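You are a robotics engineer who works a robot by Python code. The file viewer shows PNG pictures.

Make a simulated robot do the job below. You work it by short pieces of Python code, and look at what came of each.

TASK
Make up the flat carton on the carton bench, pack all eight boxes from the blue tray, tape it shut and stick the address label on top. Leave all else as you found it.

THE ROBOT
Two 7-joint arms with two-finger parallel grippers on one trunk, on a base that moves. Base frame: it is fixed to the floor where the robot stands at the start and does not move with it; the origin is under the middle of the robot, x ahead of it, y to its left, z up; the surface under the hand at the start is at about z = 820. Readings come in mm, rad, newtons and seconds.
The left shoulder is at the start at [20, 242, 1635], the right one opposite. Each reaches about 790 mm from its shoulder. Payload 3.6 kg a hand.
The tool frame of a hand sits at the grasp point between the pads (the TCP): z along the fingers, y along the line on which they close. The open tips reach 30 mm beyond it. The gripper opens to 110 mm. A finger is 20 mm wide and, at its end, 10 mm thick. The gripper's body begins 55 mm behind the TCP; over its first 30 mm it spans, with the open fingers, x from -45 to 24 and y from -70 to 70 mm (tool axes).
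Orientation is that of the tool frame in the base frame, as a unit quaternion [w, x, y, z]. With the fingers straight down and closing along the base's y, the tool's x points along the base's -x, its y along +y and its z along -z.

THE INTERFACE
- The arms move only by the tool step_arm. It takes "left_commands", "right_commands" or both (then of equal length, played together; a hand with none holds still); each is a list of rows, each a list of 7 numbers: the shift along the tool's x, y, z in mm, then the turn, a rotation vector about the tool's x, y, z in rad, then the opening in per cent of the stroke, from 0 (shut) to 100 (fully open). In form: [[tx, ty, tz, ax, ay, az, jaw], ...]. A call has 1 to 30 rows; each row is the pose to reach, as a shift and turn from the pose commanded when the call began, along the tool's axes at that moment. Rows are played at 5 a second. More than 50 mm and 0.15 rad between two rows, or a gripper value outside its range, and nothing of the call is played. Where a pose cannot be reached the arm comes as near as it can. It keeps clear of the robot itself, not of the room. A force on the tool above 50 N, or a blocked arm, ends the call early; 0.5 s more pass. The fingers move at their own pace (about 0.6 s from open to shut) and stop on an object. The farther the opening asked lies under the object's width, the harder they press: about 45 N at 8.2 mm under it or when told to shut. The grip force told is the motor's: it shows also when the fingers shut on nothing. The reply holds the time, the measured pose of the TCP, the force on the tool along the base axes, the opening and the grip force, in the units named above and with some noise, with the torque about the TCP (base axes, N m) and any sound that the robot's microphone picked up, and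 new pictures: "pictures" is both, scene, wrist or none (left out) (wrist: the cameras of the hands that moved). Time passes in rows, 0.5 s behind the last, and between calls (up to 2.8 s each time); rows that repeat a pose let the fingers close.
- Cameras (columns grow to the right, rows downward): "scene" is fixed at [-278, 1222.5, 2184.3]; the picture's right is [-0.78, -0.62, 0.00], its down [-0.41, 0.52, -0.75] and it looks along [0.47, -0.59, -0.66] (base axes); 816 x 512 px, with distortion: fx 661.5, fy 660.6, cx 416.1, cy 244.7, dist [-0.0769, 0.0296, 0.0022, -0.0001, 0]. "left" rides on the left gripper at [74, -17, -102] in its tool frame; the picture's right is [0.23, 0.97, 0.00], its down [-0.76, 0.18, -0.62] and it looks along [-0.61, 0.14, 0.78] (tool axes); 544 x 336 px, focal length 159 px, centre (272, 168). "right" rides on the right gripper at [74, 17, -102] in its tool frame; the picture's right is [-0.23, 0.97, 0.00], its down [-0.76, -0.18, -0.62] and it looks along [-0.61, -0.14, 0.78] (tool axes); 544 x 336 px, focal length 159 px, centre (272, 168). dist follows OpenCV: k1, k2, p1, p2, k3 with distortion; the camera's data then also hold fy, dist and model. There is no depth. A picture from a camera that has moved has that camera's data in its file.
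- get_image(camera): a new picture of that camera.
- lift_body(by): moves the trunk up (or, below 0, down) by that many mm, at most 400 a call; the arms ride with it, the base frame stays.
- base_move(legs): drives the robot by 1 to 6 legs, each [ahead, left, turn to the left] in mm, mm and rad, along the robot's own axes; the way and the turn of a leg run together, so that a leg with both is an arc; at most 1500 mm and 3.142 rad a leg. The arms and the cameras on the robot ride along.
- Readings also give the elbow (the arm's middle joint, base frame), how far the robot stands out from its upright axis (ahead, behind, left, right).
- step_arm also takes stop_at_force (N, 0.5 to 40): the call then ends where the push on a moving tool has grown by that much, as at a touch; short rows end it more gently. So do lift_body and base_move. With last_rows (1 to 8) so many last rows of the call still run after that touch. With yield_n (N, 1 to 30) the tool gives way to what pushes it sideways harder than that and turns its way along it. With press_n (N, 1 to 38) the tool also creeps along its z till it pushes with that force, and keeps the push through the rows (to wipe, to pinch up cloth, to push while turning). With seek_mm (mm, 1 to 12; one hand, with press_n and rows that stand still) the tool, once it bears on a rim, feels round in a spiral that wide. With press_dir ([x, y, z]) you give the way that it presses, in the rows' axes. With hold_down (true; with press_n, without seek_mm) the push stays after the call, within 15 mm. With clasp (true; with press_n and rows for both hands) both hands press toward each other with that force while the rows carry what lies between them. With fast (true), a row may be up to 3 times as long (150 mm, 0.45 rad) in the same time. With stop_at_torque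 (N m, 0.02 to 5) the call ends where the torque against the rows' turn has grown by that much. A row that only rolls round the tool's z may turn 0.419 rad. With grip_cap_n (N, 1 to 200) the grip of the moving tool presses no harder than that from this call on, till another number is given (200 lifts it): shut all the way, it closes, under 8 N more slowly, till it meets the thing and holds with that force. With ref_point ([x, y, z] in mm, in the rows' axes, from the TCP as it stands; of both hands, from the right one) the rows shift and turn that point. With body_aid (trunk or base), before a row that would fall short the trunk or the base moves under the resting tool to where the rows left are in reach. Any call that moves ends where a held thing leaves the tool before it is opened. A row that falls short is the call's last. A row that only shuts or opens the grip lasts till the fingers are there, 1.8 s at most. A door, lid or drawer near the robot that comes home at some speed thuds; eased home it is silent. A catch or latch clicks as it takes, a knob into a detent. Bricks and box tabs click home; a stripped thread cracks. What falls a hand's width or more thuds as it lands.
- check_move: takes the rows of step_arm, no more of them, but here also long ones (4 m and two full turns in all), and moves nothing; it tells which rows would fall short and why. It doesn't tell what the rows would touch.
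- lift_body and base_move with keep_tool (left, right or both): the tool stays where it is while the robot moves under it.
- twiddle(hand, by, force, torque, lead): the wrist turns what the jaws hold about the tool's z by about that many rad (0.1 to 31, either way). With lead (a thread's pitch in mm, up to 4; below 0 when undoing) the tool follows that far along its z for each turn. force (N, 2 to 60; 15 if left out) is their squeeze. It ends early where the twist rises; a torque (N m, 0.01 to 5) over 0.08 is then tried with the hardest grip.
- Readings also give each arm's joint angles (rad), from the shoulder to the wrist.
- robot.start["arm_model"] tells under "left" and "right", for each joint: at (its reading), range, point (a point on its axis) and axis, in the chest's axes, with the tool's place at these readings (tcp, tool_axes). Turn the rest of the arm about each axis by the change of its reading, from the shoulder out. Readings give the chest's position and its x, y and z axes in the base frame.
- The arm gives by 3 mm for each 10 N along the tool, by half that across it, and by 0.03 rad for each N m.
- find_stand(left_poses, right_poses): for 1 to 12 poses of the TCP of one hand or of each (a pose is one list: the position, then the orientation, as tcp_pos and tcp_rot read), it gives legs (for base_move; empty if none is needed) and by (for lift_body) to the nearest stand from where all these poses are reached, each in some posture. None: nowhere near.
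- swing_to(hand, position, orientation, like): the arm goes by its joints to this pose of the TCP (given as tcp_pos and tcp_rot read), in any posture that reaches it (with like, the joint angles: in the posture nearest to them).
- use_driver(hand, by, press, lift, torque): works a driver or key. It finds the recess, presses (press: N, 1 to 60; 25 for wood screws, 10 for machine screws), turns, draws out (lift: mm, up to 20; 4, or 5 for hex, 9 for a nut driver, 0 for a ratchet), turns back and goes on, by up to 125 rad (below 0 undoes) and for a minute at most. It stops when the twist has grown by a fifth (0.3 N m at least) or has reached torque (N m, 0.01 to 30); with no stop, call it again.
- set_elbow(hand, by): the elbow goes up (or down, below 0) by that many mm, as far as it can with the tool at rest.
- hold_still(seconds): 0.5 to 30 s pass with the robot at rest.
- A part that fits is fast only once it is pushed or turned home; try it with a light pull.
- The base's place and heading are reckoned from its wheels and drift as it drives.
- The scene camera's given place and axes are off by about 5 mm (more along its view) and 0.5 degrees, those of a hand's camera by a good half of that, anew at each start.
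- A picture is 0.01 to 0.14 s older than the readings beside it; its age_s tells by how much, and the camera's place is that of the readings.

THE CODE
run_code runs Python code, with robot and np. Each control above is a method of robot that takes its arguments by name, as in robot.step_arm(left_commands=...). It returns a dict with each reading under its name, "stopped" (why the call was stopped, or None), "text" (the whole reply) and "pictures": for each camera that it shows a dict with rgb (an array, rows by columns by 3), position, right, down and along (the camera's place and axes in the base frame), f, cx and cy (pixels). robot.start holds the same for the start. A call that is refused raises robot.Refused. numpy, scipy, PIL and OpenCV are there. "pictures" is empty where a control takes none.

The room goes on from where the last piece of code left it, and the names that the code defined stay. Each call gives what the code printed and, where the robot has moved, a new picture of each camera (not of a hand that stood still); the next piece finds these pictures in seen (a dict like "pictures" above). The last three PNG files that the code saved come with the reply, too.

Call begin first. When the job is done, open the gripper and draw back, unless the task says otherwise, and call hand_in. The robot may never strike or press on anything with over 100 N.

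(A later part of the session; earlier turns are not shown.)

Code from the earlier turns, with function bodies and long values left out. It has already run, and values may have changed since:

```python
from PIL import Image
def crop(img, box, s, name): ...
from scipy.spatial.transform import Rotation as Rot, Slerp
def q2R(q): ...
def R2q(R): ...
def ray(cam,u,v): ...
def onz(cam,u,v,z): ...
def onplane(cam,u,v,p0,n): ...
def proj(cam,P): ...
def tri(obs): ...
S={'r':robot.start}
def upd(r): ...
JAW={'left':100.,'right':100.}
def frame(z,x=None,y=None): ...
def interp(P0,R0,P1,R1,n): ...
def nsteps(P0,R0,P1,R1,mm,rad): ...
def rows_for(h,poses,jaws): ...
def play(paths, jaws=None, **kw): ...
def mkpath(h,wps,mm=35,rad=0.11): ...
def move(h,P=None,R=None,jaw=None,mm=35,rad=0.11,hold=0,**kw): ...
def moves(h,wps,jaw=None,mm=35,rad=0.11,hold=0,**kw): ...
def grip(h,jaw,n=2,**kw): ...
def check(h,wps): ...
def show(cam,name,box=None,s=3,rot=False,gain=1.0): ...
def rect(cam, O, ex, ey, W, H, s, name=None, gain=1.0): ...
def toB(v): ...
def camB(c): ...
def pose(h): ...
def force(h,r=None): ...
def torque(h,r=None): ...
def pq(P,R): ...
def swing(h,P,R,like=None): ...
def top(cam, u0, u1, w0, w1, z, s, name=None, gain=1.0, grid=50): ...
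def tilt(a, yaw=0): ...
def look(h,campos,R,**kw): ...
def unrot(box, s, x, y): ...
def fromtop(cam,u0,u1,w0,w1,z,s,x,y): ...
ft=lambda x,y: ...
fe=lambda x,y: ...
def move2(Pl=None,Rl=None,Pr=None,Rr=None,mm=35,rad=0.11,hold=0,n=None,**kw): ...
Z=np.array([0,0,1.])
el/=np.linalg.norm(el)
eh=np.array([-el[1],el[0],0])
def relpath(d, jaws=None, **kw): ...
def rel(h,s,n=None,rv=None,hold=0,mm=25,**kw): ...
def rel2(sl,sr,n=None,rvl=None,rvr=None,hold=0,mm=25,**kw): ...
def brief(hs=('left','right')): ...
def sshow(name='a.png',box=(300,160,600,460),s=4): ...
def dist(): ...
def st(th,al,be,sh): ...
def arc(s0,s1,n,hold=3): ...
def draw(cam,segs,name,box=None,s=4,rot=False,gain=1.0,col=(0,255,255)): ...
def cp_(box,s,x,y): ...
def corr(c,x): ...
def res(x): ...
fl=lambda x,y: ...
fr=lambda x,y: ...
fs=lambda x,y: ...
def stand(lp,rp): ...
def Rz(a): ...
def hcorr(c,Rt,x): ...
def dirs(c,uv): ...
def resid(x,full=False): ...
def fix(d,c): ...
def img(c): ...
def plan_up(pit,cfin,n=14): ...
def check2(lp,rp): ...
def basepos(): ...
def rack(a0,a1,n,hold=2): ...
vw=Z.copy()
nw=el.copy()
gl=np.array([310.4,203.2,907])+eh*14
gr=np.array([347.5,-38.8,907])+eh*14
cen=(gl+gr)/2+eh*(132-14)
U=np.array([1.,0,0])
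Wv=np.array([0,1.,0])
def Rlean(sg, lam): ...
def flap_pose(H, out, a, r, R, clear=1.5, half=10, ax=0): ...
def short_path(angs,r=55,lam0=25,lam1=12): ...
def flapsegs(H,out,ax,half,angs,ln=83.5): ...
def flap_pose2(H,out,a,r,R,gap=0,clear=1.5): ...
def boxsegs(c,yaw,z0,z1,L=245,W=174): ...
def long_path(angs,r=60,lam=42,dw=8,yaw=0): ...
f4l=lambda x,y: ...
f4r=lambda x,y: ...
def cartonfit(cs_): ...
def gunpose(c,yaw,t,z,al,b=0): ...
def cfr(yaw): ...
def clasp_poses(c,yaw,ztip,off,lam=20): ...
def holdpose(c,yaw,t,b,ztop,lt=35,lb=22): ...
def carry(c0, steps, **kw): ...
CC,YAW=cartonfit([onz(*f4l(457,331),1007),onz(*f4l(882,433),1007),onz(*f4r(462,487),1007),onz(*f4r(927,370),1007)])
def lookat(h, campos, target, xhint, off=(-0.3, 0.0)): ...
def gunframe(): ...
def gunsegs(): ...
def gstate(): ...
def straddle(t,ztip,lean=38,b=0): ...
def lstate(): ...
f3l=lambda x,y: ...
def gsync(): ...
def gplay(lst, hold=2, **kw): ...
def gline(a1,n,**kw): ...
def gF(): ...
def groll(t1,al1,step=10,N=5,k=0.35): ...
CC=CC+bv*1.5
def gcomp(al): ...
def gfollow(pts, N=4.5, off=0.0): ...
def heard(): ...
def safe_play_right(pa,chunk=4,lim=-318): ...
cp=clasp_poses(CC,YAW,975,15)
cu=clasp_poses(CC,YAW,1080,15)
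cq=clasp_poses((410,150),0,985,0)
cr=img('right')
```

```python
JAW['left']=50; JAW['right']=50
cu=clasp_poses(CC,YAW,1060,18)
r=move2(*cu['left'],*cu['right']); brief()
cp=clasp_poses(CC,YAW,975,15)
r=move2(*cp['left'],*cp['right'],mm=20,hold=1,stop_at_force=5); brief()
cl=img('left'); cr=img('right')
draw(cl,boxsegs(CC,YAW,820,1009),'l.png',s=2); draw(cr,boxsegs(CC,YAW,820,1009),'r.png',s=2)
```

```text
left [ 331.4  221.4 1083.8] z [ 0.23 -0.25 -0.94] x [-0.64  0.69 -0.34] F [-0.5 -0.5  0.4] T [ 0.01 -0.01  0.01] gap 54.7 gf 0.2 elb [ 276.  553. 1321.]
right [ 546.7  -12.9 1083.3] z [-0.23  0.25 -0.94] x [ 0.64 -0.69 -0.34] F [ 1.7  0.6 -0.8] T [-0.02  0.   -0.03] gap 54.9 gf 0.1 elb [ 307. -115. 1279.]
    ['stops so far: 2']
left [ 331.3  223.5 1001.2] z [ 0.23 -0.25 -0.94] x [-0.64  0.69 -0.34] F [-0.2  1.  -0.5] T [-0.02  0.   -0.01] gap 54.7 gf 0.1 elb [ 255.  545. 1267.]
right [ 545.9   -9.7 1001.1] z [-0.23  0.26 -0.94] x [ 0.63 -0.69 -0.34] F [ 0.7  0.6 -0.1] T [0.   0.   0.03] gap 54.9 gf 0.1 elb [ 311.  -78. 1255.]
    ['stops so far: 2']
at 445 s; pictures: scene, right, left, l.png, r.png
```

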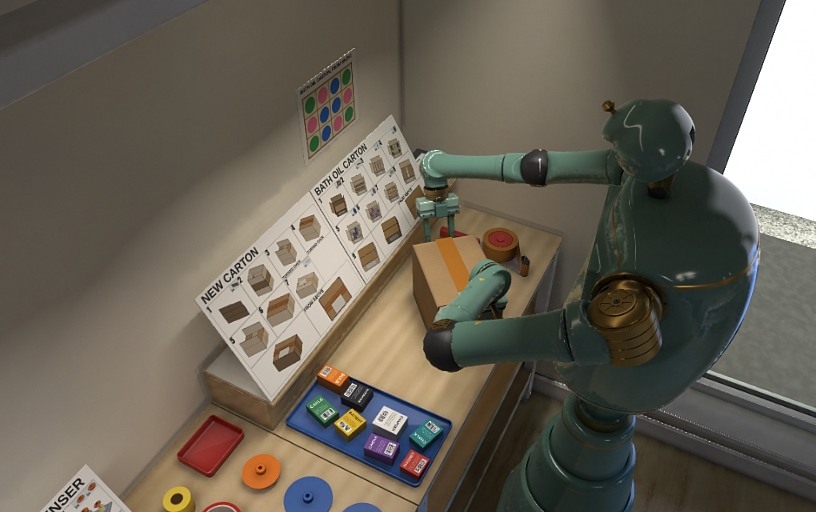

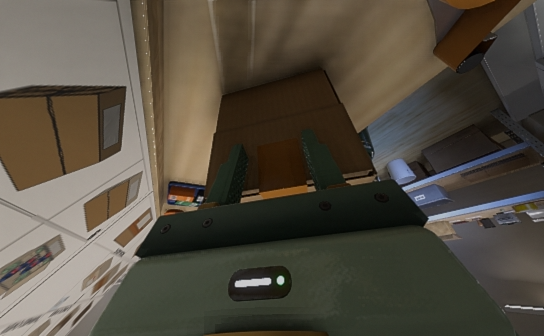

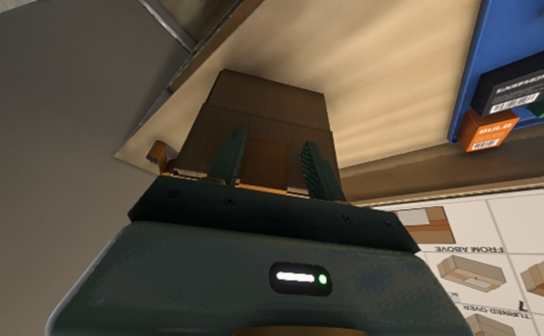

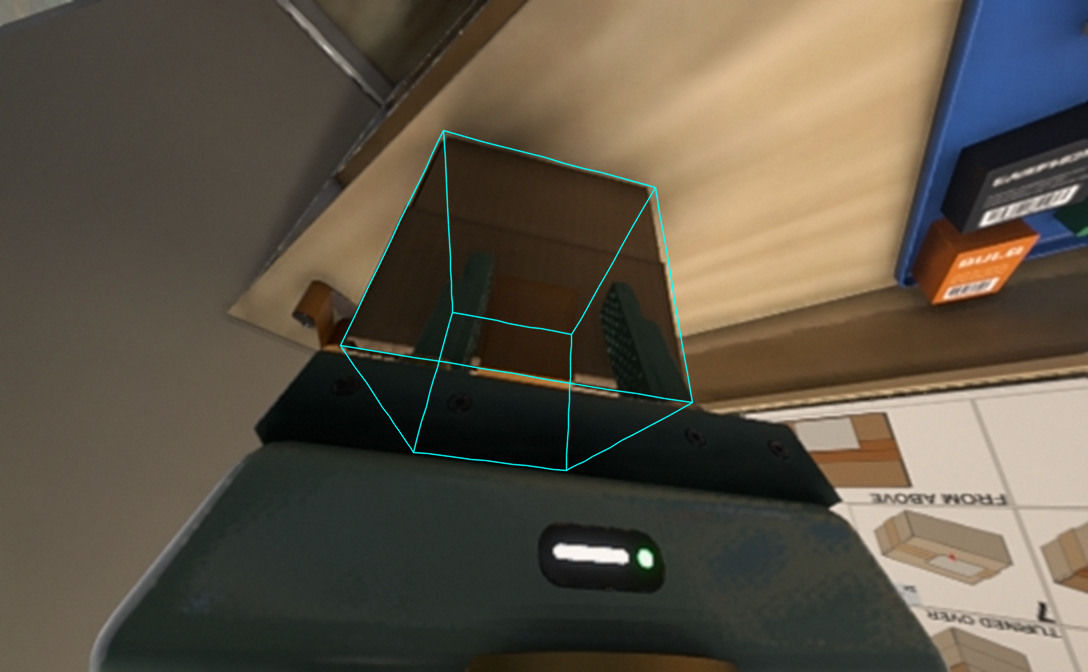

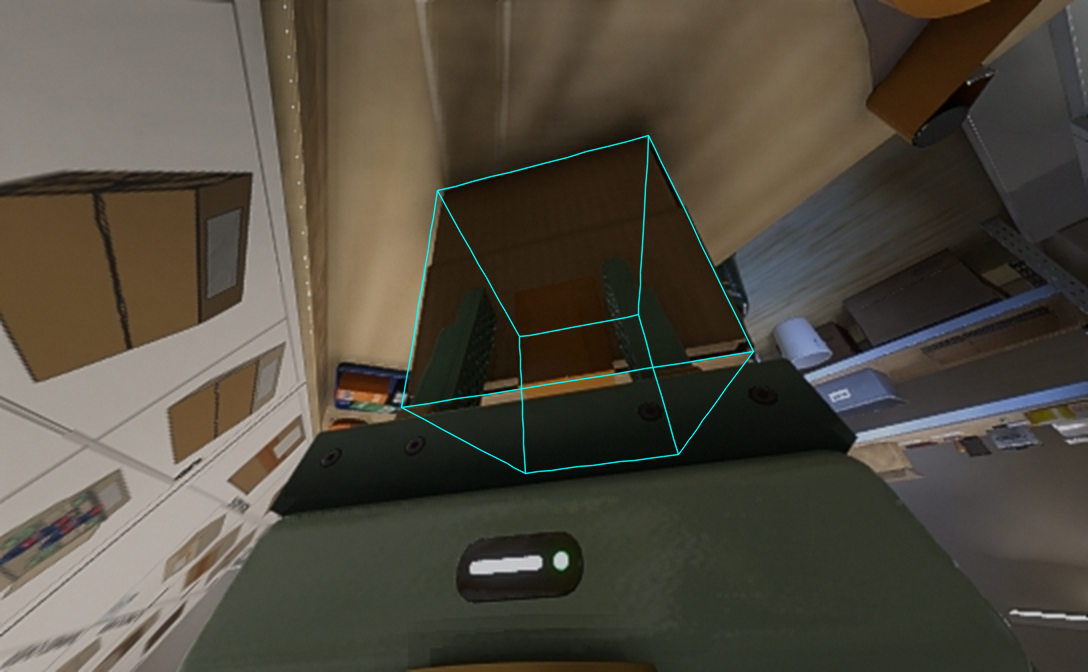

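```python
cp=clasp_poses(CC,YAW,975,2)
r=move2(*cp['left'],*cp['right'],n=4,hold=2); brief()
tv,bv=cfr(YAW)
for k in range(5):
    fl=force('left')@tv; fr=-force('right')@tv
    print(fl,fr)
    if min(fl,fr)>5.5: break
    rel2(-tv*1.5,tv*1.5,n=1,hold=2)
brief()
```

```text
left [340.7 213.2 999.7] z [ 0.23 -0.25 -0.94] x [-0.64  0.69 -0.34] F [0.5 0.2 0.7] T [-0.02  0.   -0.01] gap 54.7 gf 0.1 elb [ 261.  535. 1267.]
right [535.1  -0.6 999.5] z [-0.24  0.25 -0.94] x [ 0.63 -0.69 -0.35] F [-0.5 -0.4  0.7] T [-0.02 -0.01  0.03] gap 54.9 gf 0.2 elb [ 301.  -90. 1245.]
    ['stops so far: 2']
-0.22099560380932012 -0.02118038436441482
2.698888765298442 2.659294602154053
6.599435452850756 6.3001737246141385
left [340.3 211.7 998.6] z [ 0.23 -0.25 -0.94] x [-0.63  0.69 -0.34] F [-4.2  5.1 -0.1] T [ 0.11  0.1  -0.02] gap 54.7 gf 0.1 elb [ 261.  533. 1266.]
right [ 535.     0.8 1000.5] z [-0.23  0.25 -0.94] x [ 0.63 -0.7  -0.34] F [ 4.3 -4.6  0.1] T [-0.1  -0.12  0.04] gap 54.9 gf 0.1 elb [ 300.  -93. 1245.]
    ['stops so far: 2']
at 448 s; pictures: scene, right, left
```

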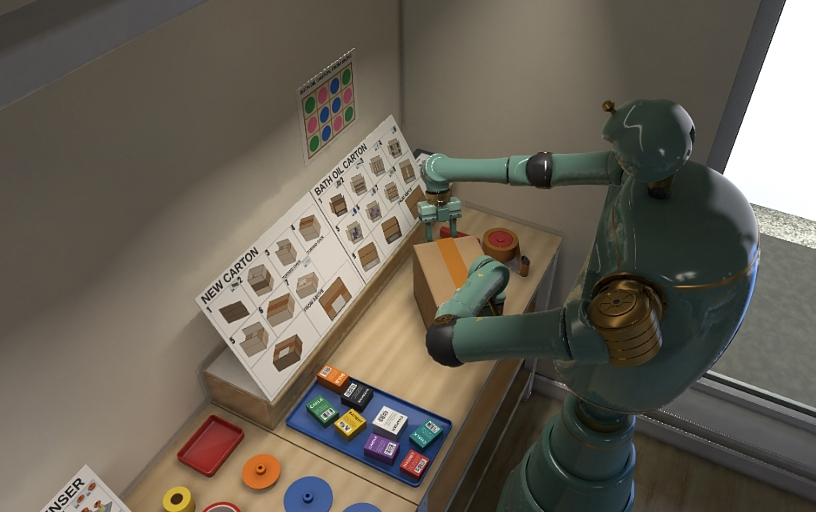

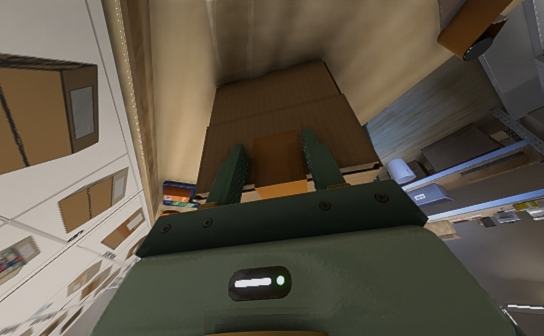

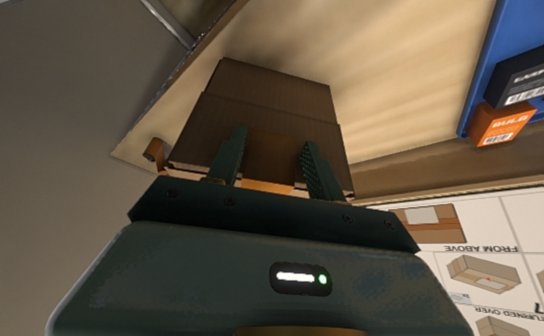

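```python
c0=np.array([CC[0],CC[1],0.]); c1=np.array([400,190,0.]); I=np.eye(3)
steps=[(c0+Z*4*k,I) for k in (1,2,3)]
n=20
sm=lambda t:t*t*(3-2*t)
for k in range(1,n+1):
    t=sm(k/n); steps.append((c0+(c1-c0)*t+Z*12,Rz(-YAW*t)))
steps+=[steps[-1]]*2
r=carry(c0,steps); brief()
cl=img('left'); draw(cl,boxsegs(c1,0,832,1021),'l.png',s=2)
```

```text
left [ 400.   334.5 1010.7] z [ 0.01 -0.34 -0.94] x [ 0.    0.94 -0.34] F [-0.1  3.6 -0.7] T [ 0.08 -0.02 -0.01] gap 54.7 gf 0.0 elb [ 246.  621. 1300.]
right [ 398.3   48.  1012. ] z [-0.    0.34 -0.94] x [-0.   -0.94 -0.34] F [ 0.4 -3.1  0.3] T [-0.06 -0.03  0.03] gap 54.9 gf 0.1 elb [ 183. -211. 1216.]
    ['stops so far: 2']
at 453 s; pictures: scene, right, left, l.png
```

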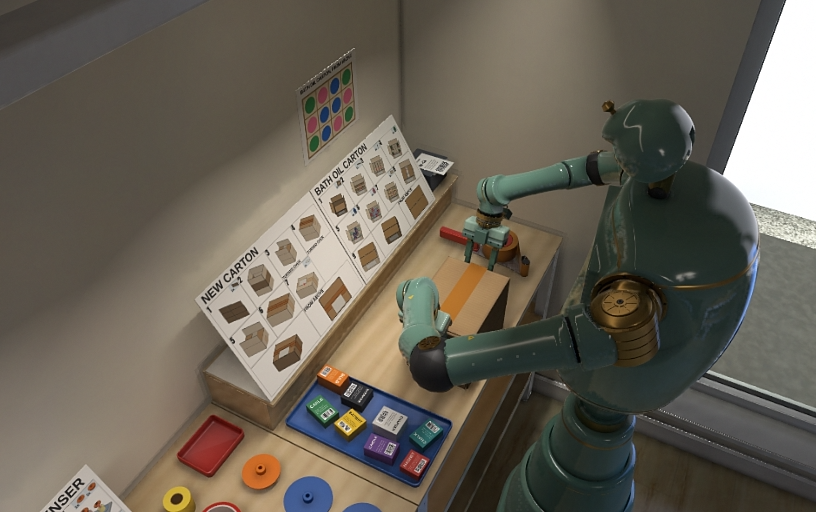

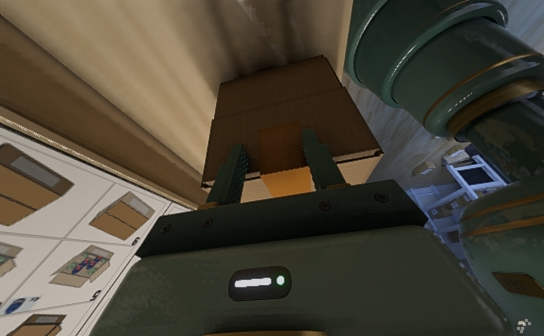

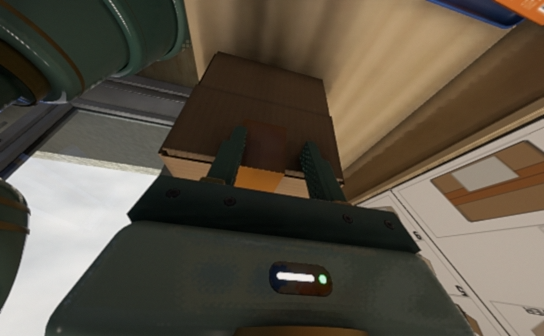

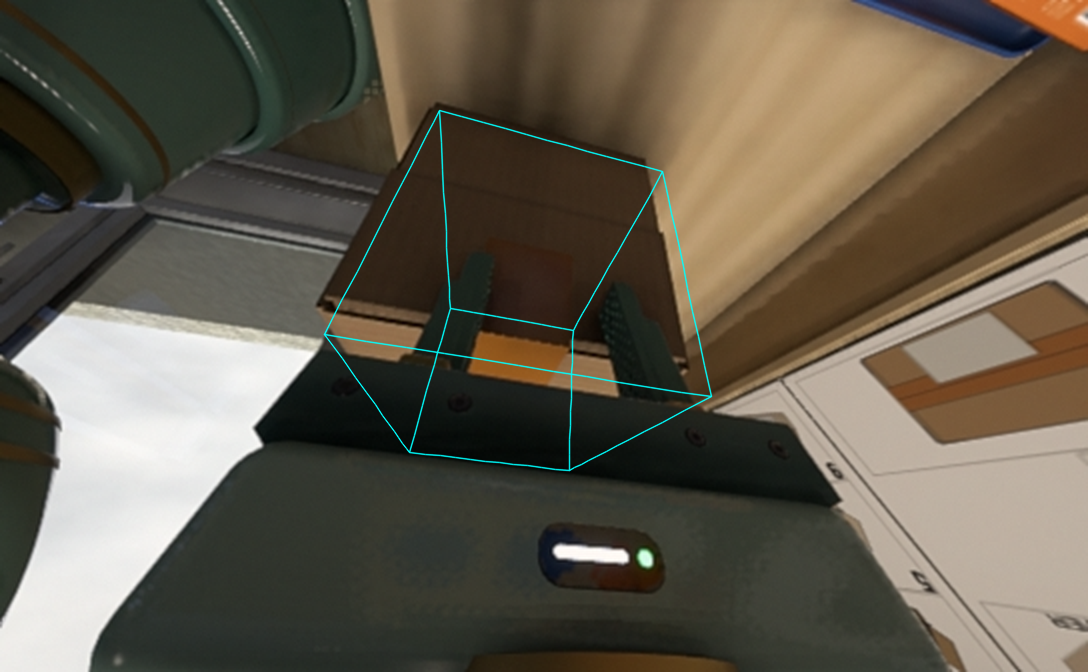

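```python
draw(cl,boxsegs(c1,0,820,1009),'l.png',s=2)
rel2(Wv*16,-Wv*16,n=3,hold=1)
rel2(Wv*25+Z*70,-Wv*25+Z*70,hold=1); brief()
cl=img('left'); cr=img('right')
draw(cl,boxsegs(c1,0,820,1009),'l2.png',box=(120,0,420,220),s=4); draw(cr,boxsegs(c1,0,820,1009),'r2.png',box=(120,0,420,220),s=4)
```

```text
left [ 399.8  373.  1079.4] z [ 0.01 -0.34 -0.94] x [ 0.    0.94 -0.34] F [ 0.9  0.  -0.3] T [-0.03 -0.04  0.  ] gap 54.7 gf 0.0 elb [ 232.  661. 1342.]
right [ 396.8    7.3 1079.2] z [-0.01  0.34 -0.94] x [-0.   -0.94 -0.34] F [-0.7 -0.3  0.5] T [-0.   -0.02  0.  ] gap 54.9 gf 0.1 elb [ 178. -248. 1267.]
    ['stops so far: 2']
at 456 s; pictures: scene, right, left, l.png, l2.png, r2.png
```

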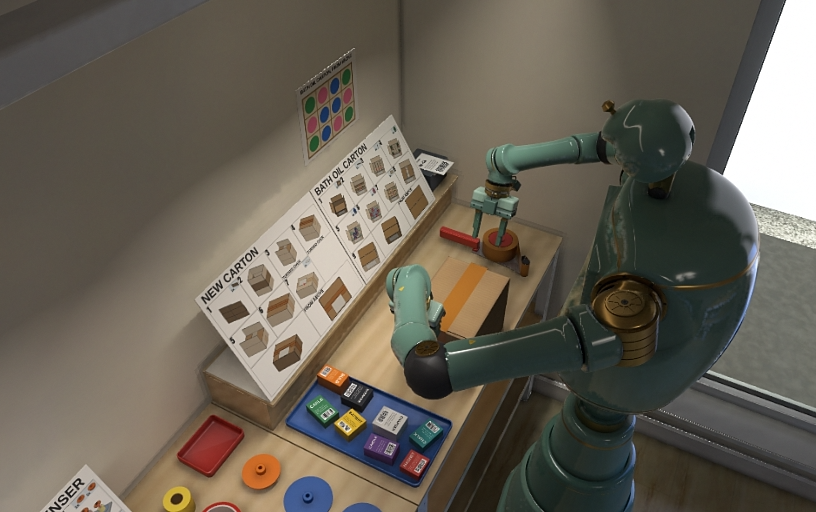

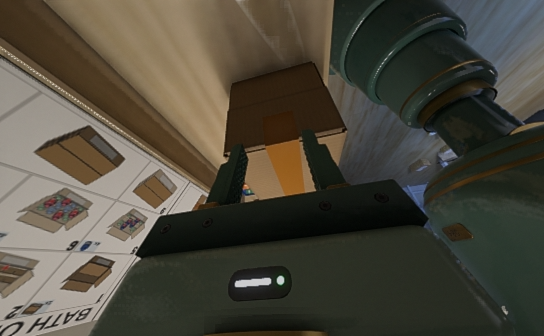

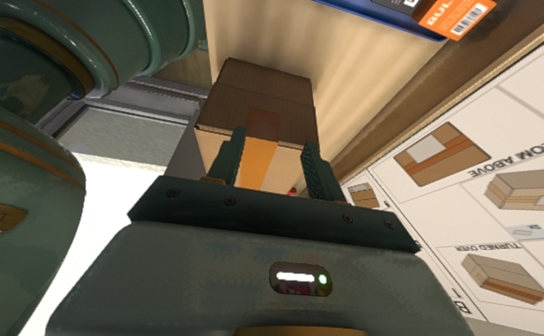

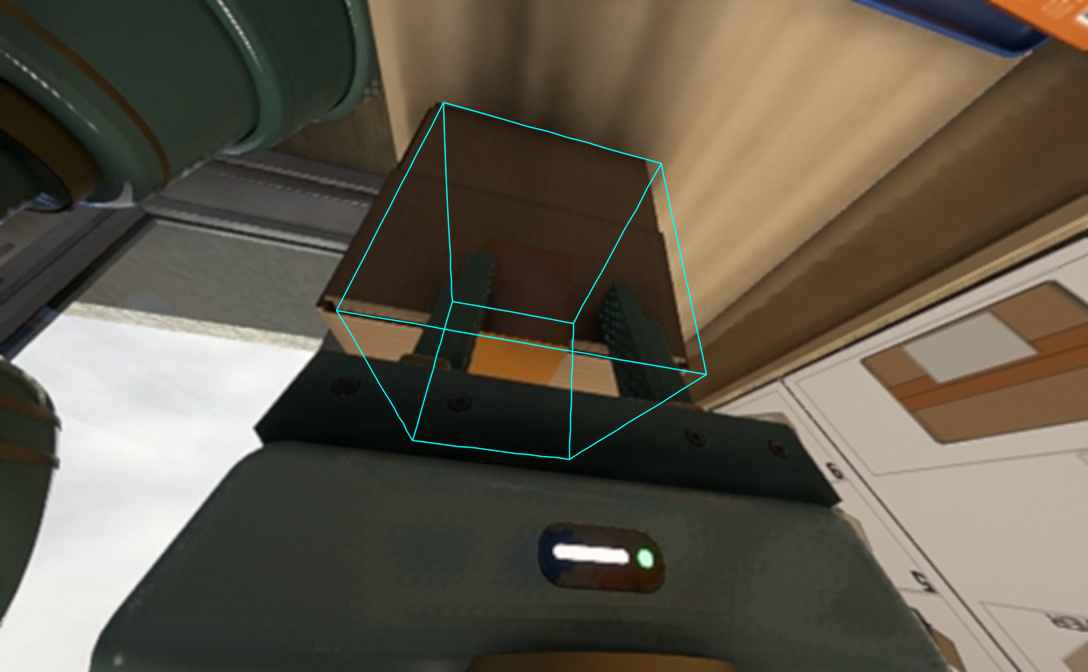

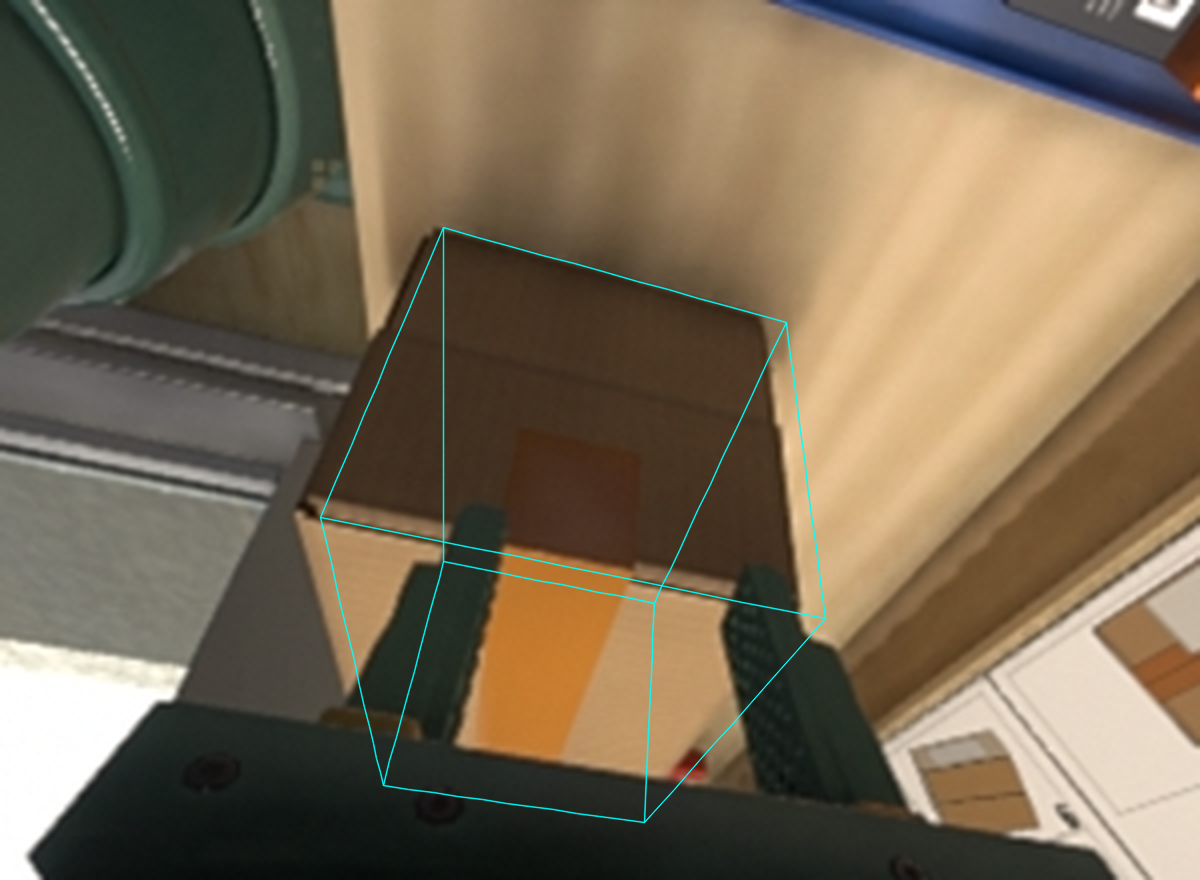

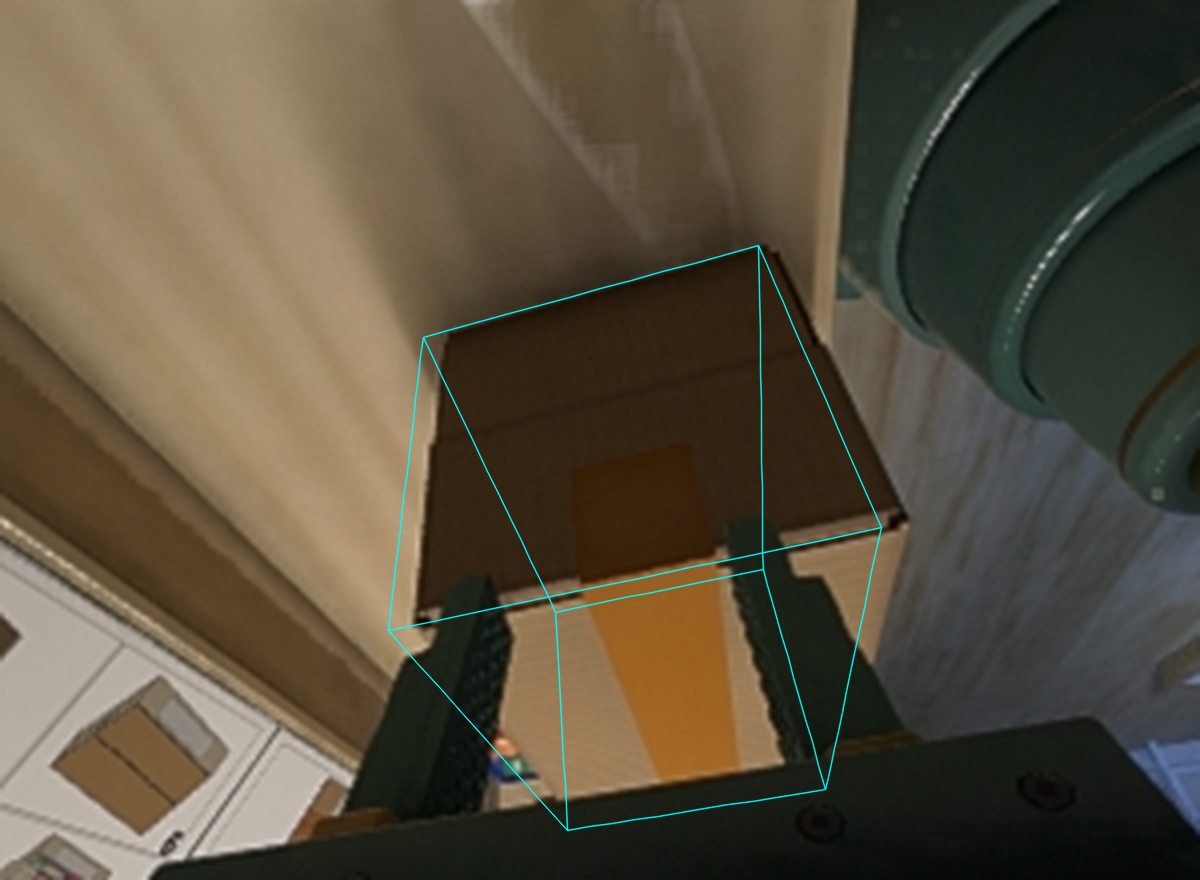

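```python
bx=(120,0,420,220)
cs_=[onz(cl,*cp_(bx,4,797,610),1008),onz(cl,*cp_(bx,4,300,514),1008),onz(cr,*cp_(bx,4,906,522),1008),onz(cr,*cp_(bx,4,415,624),1008)]
print(np.round(cs_,1)); c_,y_=cartonfit(cs_)
print('old',el,eh,vw,nw,cen,gl,gr)
rel2(Z*40,Z*40)
r=upd(robot.base_move(legs=[[0,0,-0.131],[-130,-15,0]])); print(basepos()); brief()
def Ry(a): return Rot.from_rotvec(Wv*a).as_matrix()   # +a: top goes away (+u)
def rollclasp(c,zc,off,pit,lam=28):
    out={}
    for h,sg in (('left',1),('right',-1)):
        R=Ry(np.radians(pit-90))@Rlean(sg,np.radians(lam))
        e=np.array([c[0],c[1],zc])+Wv*sg*(122.5+off)
        out[h]=(e-R@np.array([-10,0,30.]),R)
    return out
C1=np.array([c_[0],c_[1],0])
a=rollclasp(C1,955,30,15); print(a['left'][0],a['left'][1][:,2])
seq=[rollclasp(C1,1060,40,60),rollclasp(C1,1000,40,30),rollclasp(C1,955,30,15),rollclasp(C1+U*20,990,0,45),rollclasp(C1+U*40,980,0,75),rollclasp(C1+U*60,910,0,105)]
print(check2([s['left'] for s in seq],[s['right'] for s in seq]))
```

```text
[[ 475.9  313.  1008. ]
 [ 306.1  310.8 1008. ]
 [ 304.6   68.4 1008. ]
 [ 476.9   67.9 1008. ]]
centre [ 390.866  190.021 1008.   ] L 243.7 W 171.0 yaw t -0.1 yaw b 0.3
old [ 0.156 -0.988  0.   ] [0.988 0.156 0.   ] [0. 0. 1.] [ 0.156 -0.988  0.   ] [459.343 102.736 906.5  ] [324.23  205.378 907.   ] [361.33  -36.622 907.   ]
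(array([-145.5,  224.5]), -0.007, array([-131.,  226., 1398.]))
left [ 287.8  305.5 1118.9] z [-0.04 -0.34 -0.94] x [ 0.12  0.93 -0.34] F [ 0.7 -0.  -0.7] T [-0.01  0.01 -0.02] gap 54.7 gf 0.0 elb [ 157.  616. 1365.]
right [ 238.7  -57.  1119.7] z [ 0.04  0.34 -0.94] x [-0.13 -0.93 -0.34] F [ 0.2  0.1 -0.5] T [ 0.01  0.03 -0.02] gap 54.9 gf 0.1 elb [ -10. -288. 1282.]
    ['stops so far: 2']
[369.815 365.434 960.641] [ 0.853 -0.469 -0.229]
left hand would fall short: row 6 (row 6: the arm is stretched; short by 45.0 mm and 0.297 rad; the last pose is in reach with the trunk moved by -250.0 mm; with body_aid the robot looks for a place from which the rows are in reach)
right hand would fall short: row 6 (row 6: the arm is stretched; short by 45.0 mm and 0.297 rad; the last pose is in reach with the trunk moved by -250.0 mm; with body_aid the robot looks for a place from which the rows are in reach)
at 459 s; pictures: scene, right, left
```

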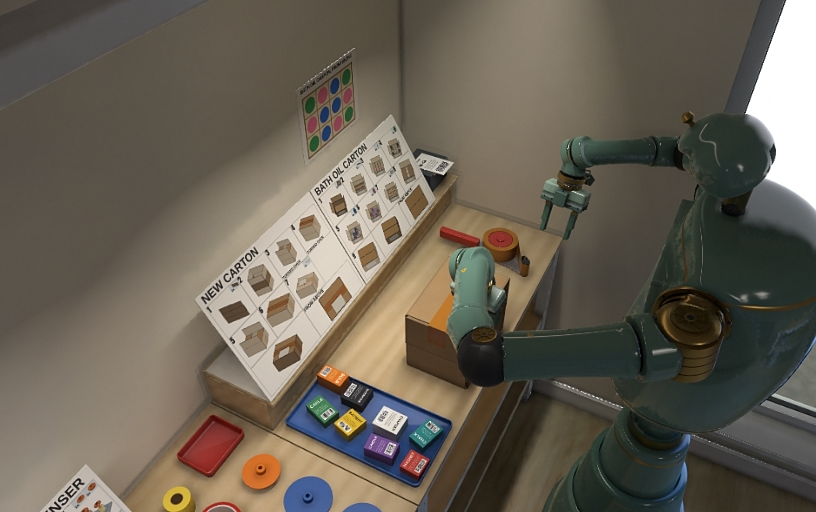

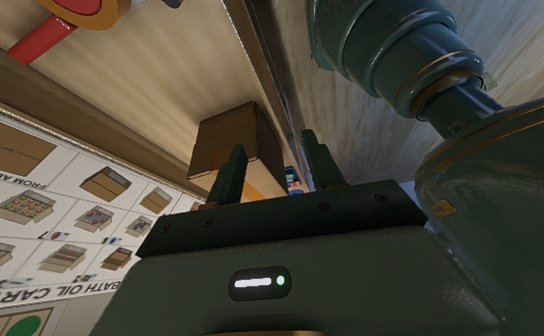

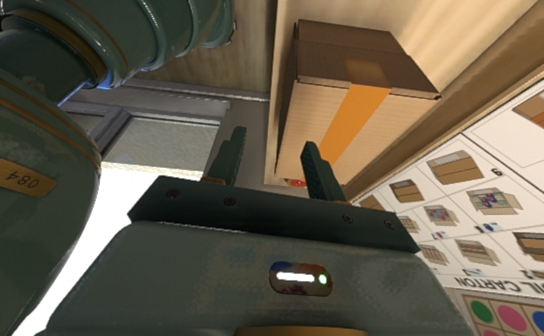

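```python
r=upd(robot.base_move(legs=[[45,0,0]]))
r=upd(robot.lift_body(by=-70,keep_tool='both')); print(basepos()); brief()
def rollpath(c0,cfin_u,angs,lift=10):
    # geometric centre path and rotation
    out=[]
    for a in angs:
        ar=np.radians(a); out.append((np.array([c0[0]+(cfin_u-c0[0])*a/90,c0[1],820+94.5*np.cos(ar)+86.5*np.sin(ar)+lift]),Ry(ar)))
    return out
g0=np.array([C1[0],C1[1],914.5])
a=rollclasp(C1,955,0,15)
rp=rollpath(C1,378,[0,22,45,68,90])
seq=[rollclasp(C1,1080,40,60),rollclasp(C1,1000,40,30),rollclasp(C1,955,30,15)]+[{h:(c+Rk@(a[h][0]-g0),Rk@a[h][1]) for h in a} for c,Rk in rp]
print(check2([s['left'] for s in seq],[s['right'] for s in seq]))
```

```text
(array([-98.1, 224.4]), -0.003, array([ -83.,  225., 1330.]))
left [ 327.9  304.8 1119.7] z [-0.03 -0.34 -0.94] x [ 0.12  0.93 -0.34] F [ 0.3 -0.6 -0.4] T [-0.01 -0.02 -0.02] gap 54.7 gf 0.1 elb [ 209.  628. 1336.]
right [ 279.3  -58.4 1121.5] z [ 0.04  0.34 -0.94] x [-0.12 -0.93 -0.34] F [-1.  -1.5  0.3] T [-0.04  0.01  0.01] gap 54.9 gf 0.0 elb [  53. -299. 1247.]
    ['stops so far: 2']
every row is in reach
at 462 s; pictures: scene, right, left
```

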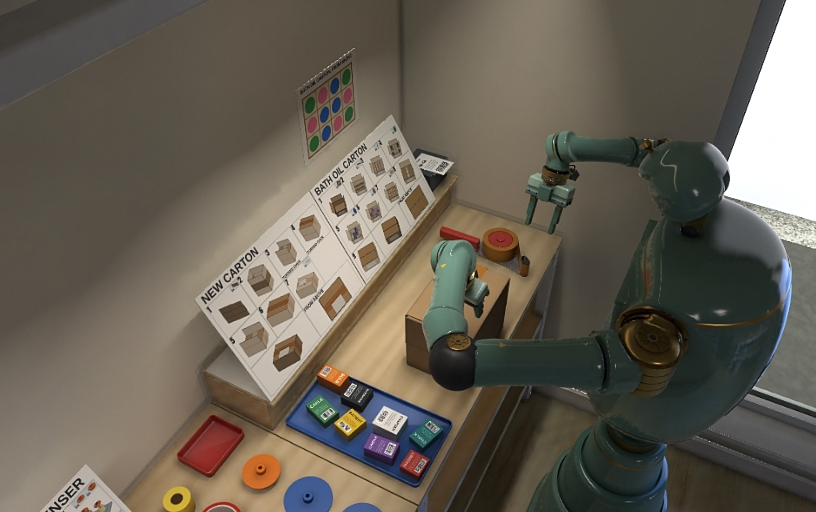

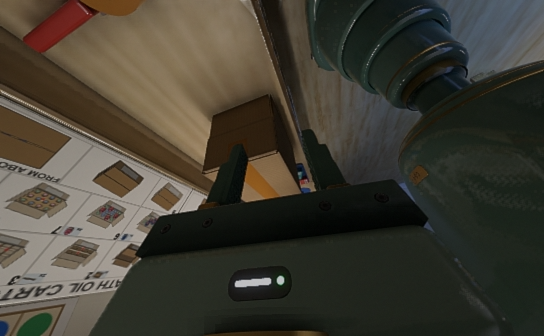

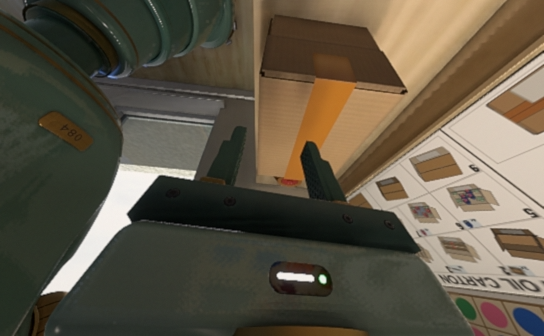

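```python
r=upd(robot.base_move(legs=[[0,20,0]])); print(basepos())
def safe2(pl,pr,chunk=4,lim=-320,**kw):
    for i in range(0,len(pl),chunk):
        r=play({'left':pl[i:i+chunk],'right':pr[i:i+chunk]},**kw); e=toB(r['right_elbow'])
        if 'leant' in r['text'] or 'short' in r['text'] or r['stopped'] or e[1]<lim:
            print('HALT',e); brief(); return False
    return True
def path2(wps,mm=30,rad=0.1):
    a=pose('left'); b=pose('right'); pl=[];pr=[]
    for w in wps:
        n=max(nsteps(*a,*w['left'],mm,rad),nsteps(*b,*w['right'],mm,rad))
        pl+=interp(*a,*w['left'],n); pr+=interp(*b,*w['right'],n); a=w['left']; b=w['right']
    return pl,pr
ok=safe2(*path2([rollclasp(C1,1080,35,65),rollclasp(C1,1000,35,35),rollclasp(C1,955,25,15)])); brief()
cl=img('left'); cr=img('right')
draw(cl,boxsegs(C1,0,820,1009),'l.png',s=2); draw(cr,boxsegs(C1,0,820,1009),'r.png',s=2)
```

```text
(array([-100.9,  244.7]), -0.003, array([ -82.,  243., 1328.]))
left [368.4 360.2 959.9] z [ 0.85 -0.47 -0.23] x [ 0.46  0.88 -0.12] F [1.4 0.1 0. ] T [-0.03 -0.03 -0.03] gap 54.7 gf 0.1 elb [  54.  673. 1108.]
right [371.9  21.6 960.7] z [ 0.85  0.47 -0.23] x [ 0.46 -0.88 -0.13] F [-0.2 -0.5 -0.1] T [0.   0.02 0.03] gap 54.9 gf 0.1 elb [ -44. -189. 1080.]
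    ['stops so far: 2']
at 468 s; pictures: scene, right, left, l.png, r.png
```

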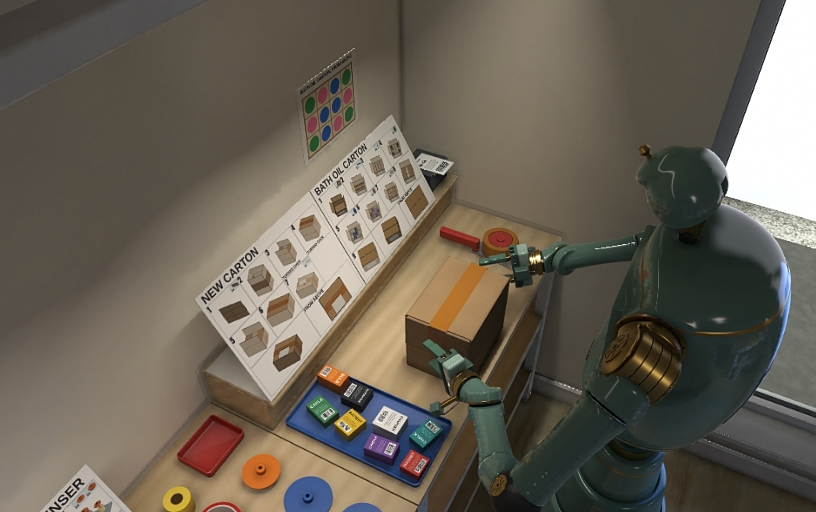

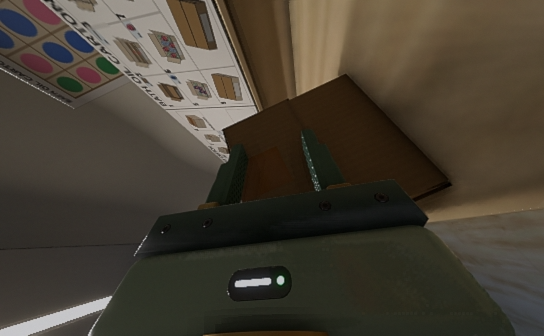

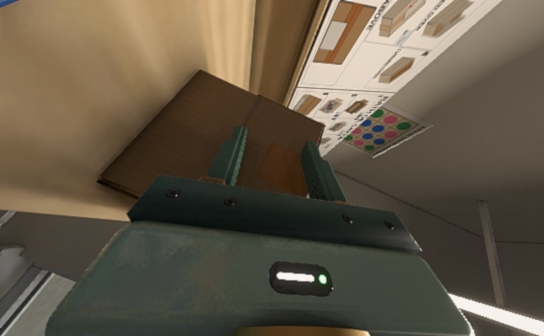

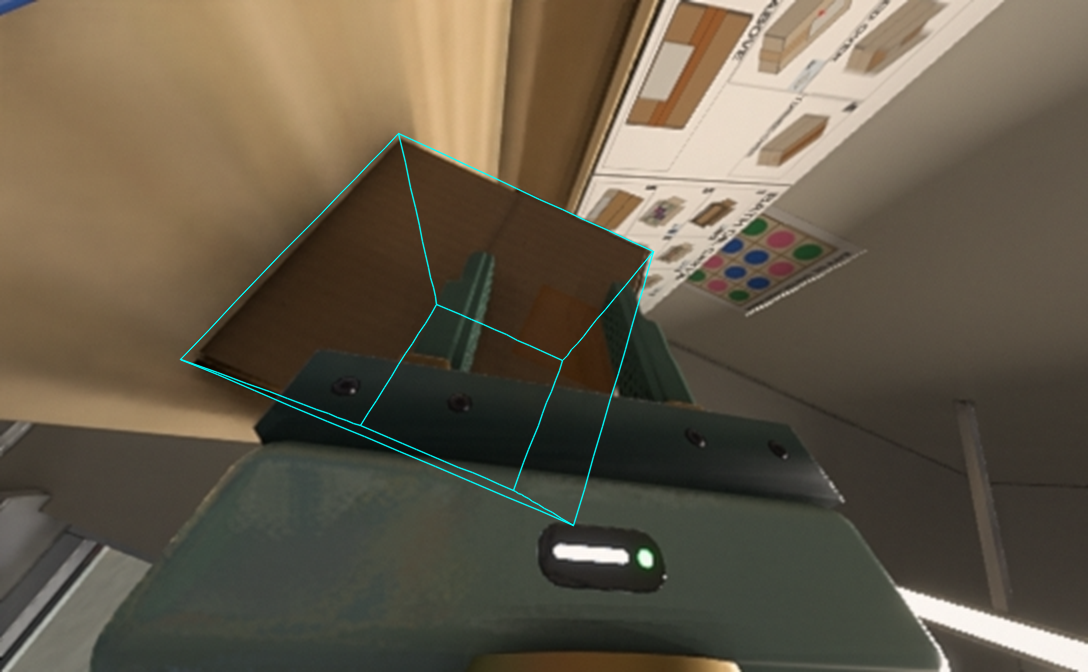

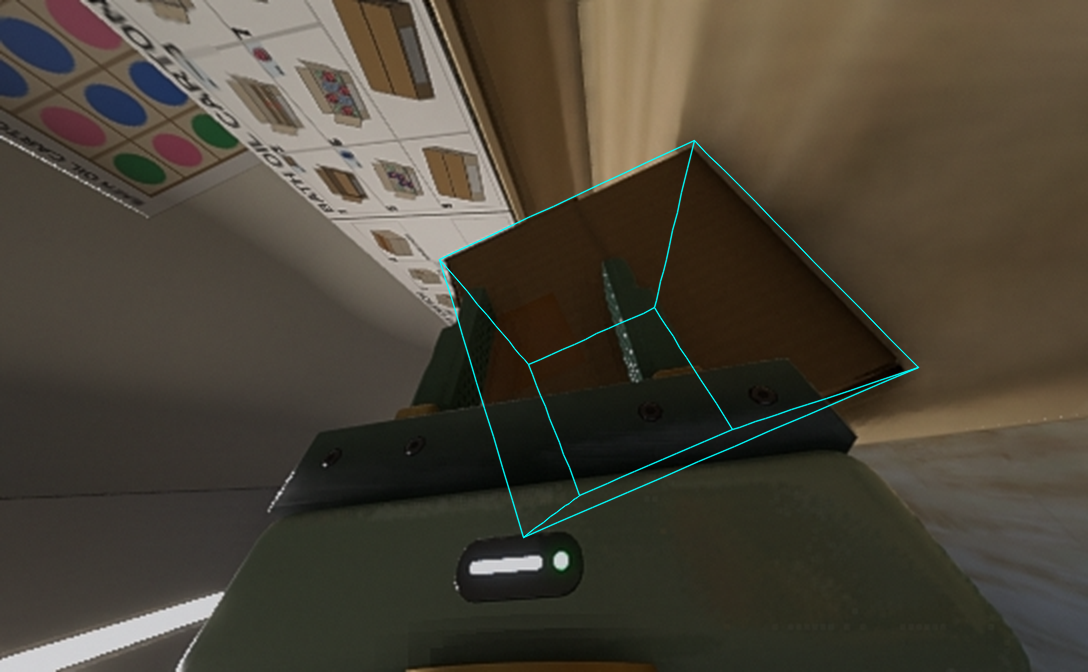

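```python
a=rollclasp(C1,955,3,15)
r=move2(*a['left'],*a['right'],n=5,hold=2); brief()
def squeeze(N,ax=Wv,tol=1.2,mx=8):
    for k in range(mx):
        fl=force('left')@ax; fr=-force('right')@ax; f=(fl+fr)/2
        if abs(f-N)<tol: break
        d=np.clip((N-f)/2.8,-1.5,1.5); rel2(-ax*d,ax*d,n=1,hold=2)
    print('clasp',round(force('left')@ax,1),round(-force('right')@ax,1))
squeeze(12); brief()
cl0=img('left')
rel2(Z*12,Z*12,n=4,hold=3); brief()
cl=img('left'); draw(cl,boxsegs(C1,0,832,1021),'l.png',s=2)
```

```text
left [372.6 338.1 962.2] z [ 0.85 -0.47 -0.23] x [ 0.45  0.88 -0.13] F [ 0.5 -0.3  0.1] T [-0.    0.03 -0.01] gap 54.7 gf 0.0 elb [  63.  660. 1098.]
right [369.2  42.1 959.9] z [ 0.86  0.46 -0.23] x [ 0.45 -0.89 -0.12] F [-0.3 -0.3  0.1] T [ 0.   -0.03  0.03] gap 54.9 gf 0.0 elb [ -50. -164. 1066.]
    ['stops so far: 2']
clasp 11.3 10.6
left [369.6 337.3 962. ] z [ 0.86 -0.46 -0.23] x [ 0.44  0.89 -0.12] F [ 1.  11.3  0.6] T [0.1  0.   0.23] gap 54.7 gf 0.0 elb [  63.  656. 1100.]
right [369.3  44.7 959.4] z [ 0.86  0.45 -0.23] x [ 0.44 -0.89 -0.12] F [ -0.6 -10.6  -0.1] T [-0.04 -0.01 -0.26] gap 54.9 gf 0.3 elb [ -55. -158. 1058.]
    ['stops so far: 2']
left [370.7 337.  974.1] z [ 0.86 -0.46 -0.23] x [ 0.44  0.89 -0.12] F [ 0.9 12.1 -0.2] T [0.12 0.05 0.22] gap 54.7 gf 0.1 elb [  68.  664. 1100.]
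right [367.3  44.3 971.1] z [ 0.86  0.45 -0.23] x [ 0.44 -0.89 -0.12] F [ -0.4 -11.1  -0.1] T [-0.01  0.01 -0.26] gap 54.9 gf 0.0 elb [ -58. -159. 1057.]
    ['stops so far: 2']
at 475 s; pictures: scene, right, left, l.png
```

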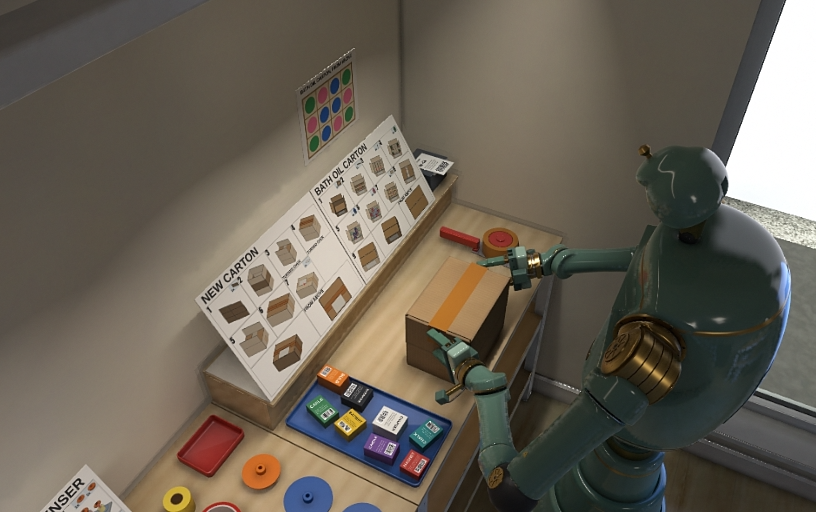

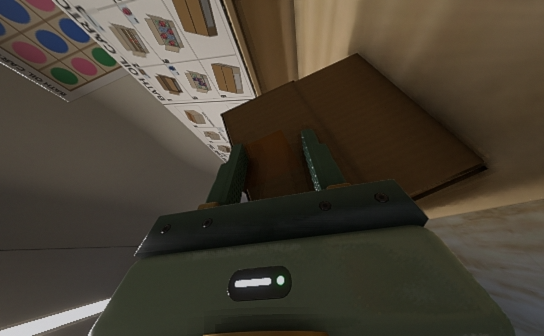

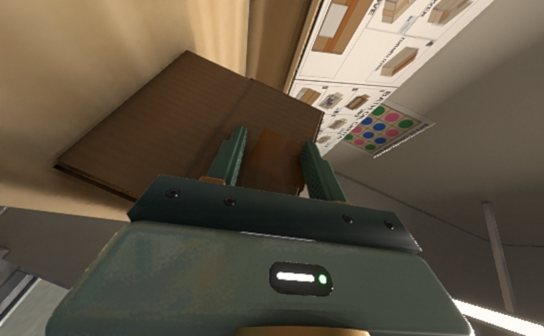

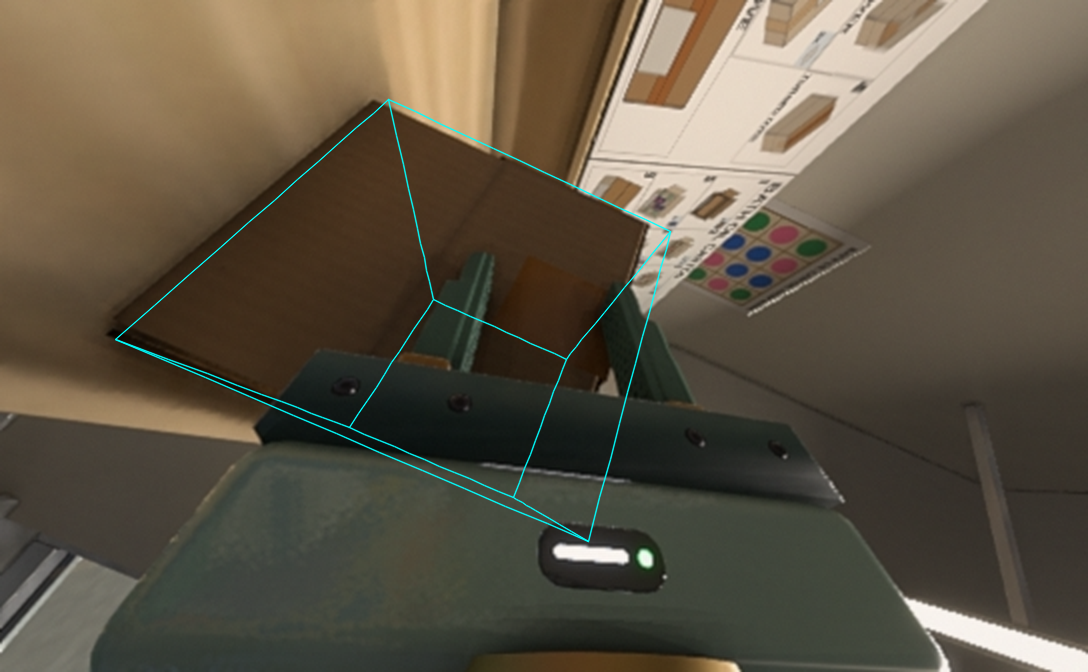

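```python
a0=cl0['rgb'][20:230,40:380]; a1=cl['rgb'][20:230,40:380]
im=np.vstack([a0,a1]); im=np.clip(255*(im/255.)**(1/1.6),0,255).astype(np.uint8)
Image.fromarray(im).resize((340*3,420*3),Image.LANCZOS).save('a.png')
cs=img('scene'); draw(cs,boxsegs(C1,0,820,1009),'s.png',box=(380,230,540,410),s=6)
r=upd(robot.hold_still(seconds=2)); brief()
```

```text
left [370.7 337.  974.1] z [ 0.86 -0.46 -0.23] x [ 0.44  0.89 -0.12] F [-0.6 11.9  0.3] T [0.13 0.01 0.23] gap 54.7 gf 0.1 elb [  68.  664. 1100.]
right [367.3  44.3 971.2] z [ 0.86  0.45 -0.23] x [ 0.44 -0.89 -0.12] F [  0.1 -11.6  -1. ] T [-0.01 -0.01 -0.25] gap 54.9 gf 0.0 elb [ -58. -159. 1057.]
    ['stops so far: 2']
at 477 s; pictures: scene, a.png, s.png
```

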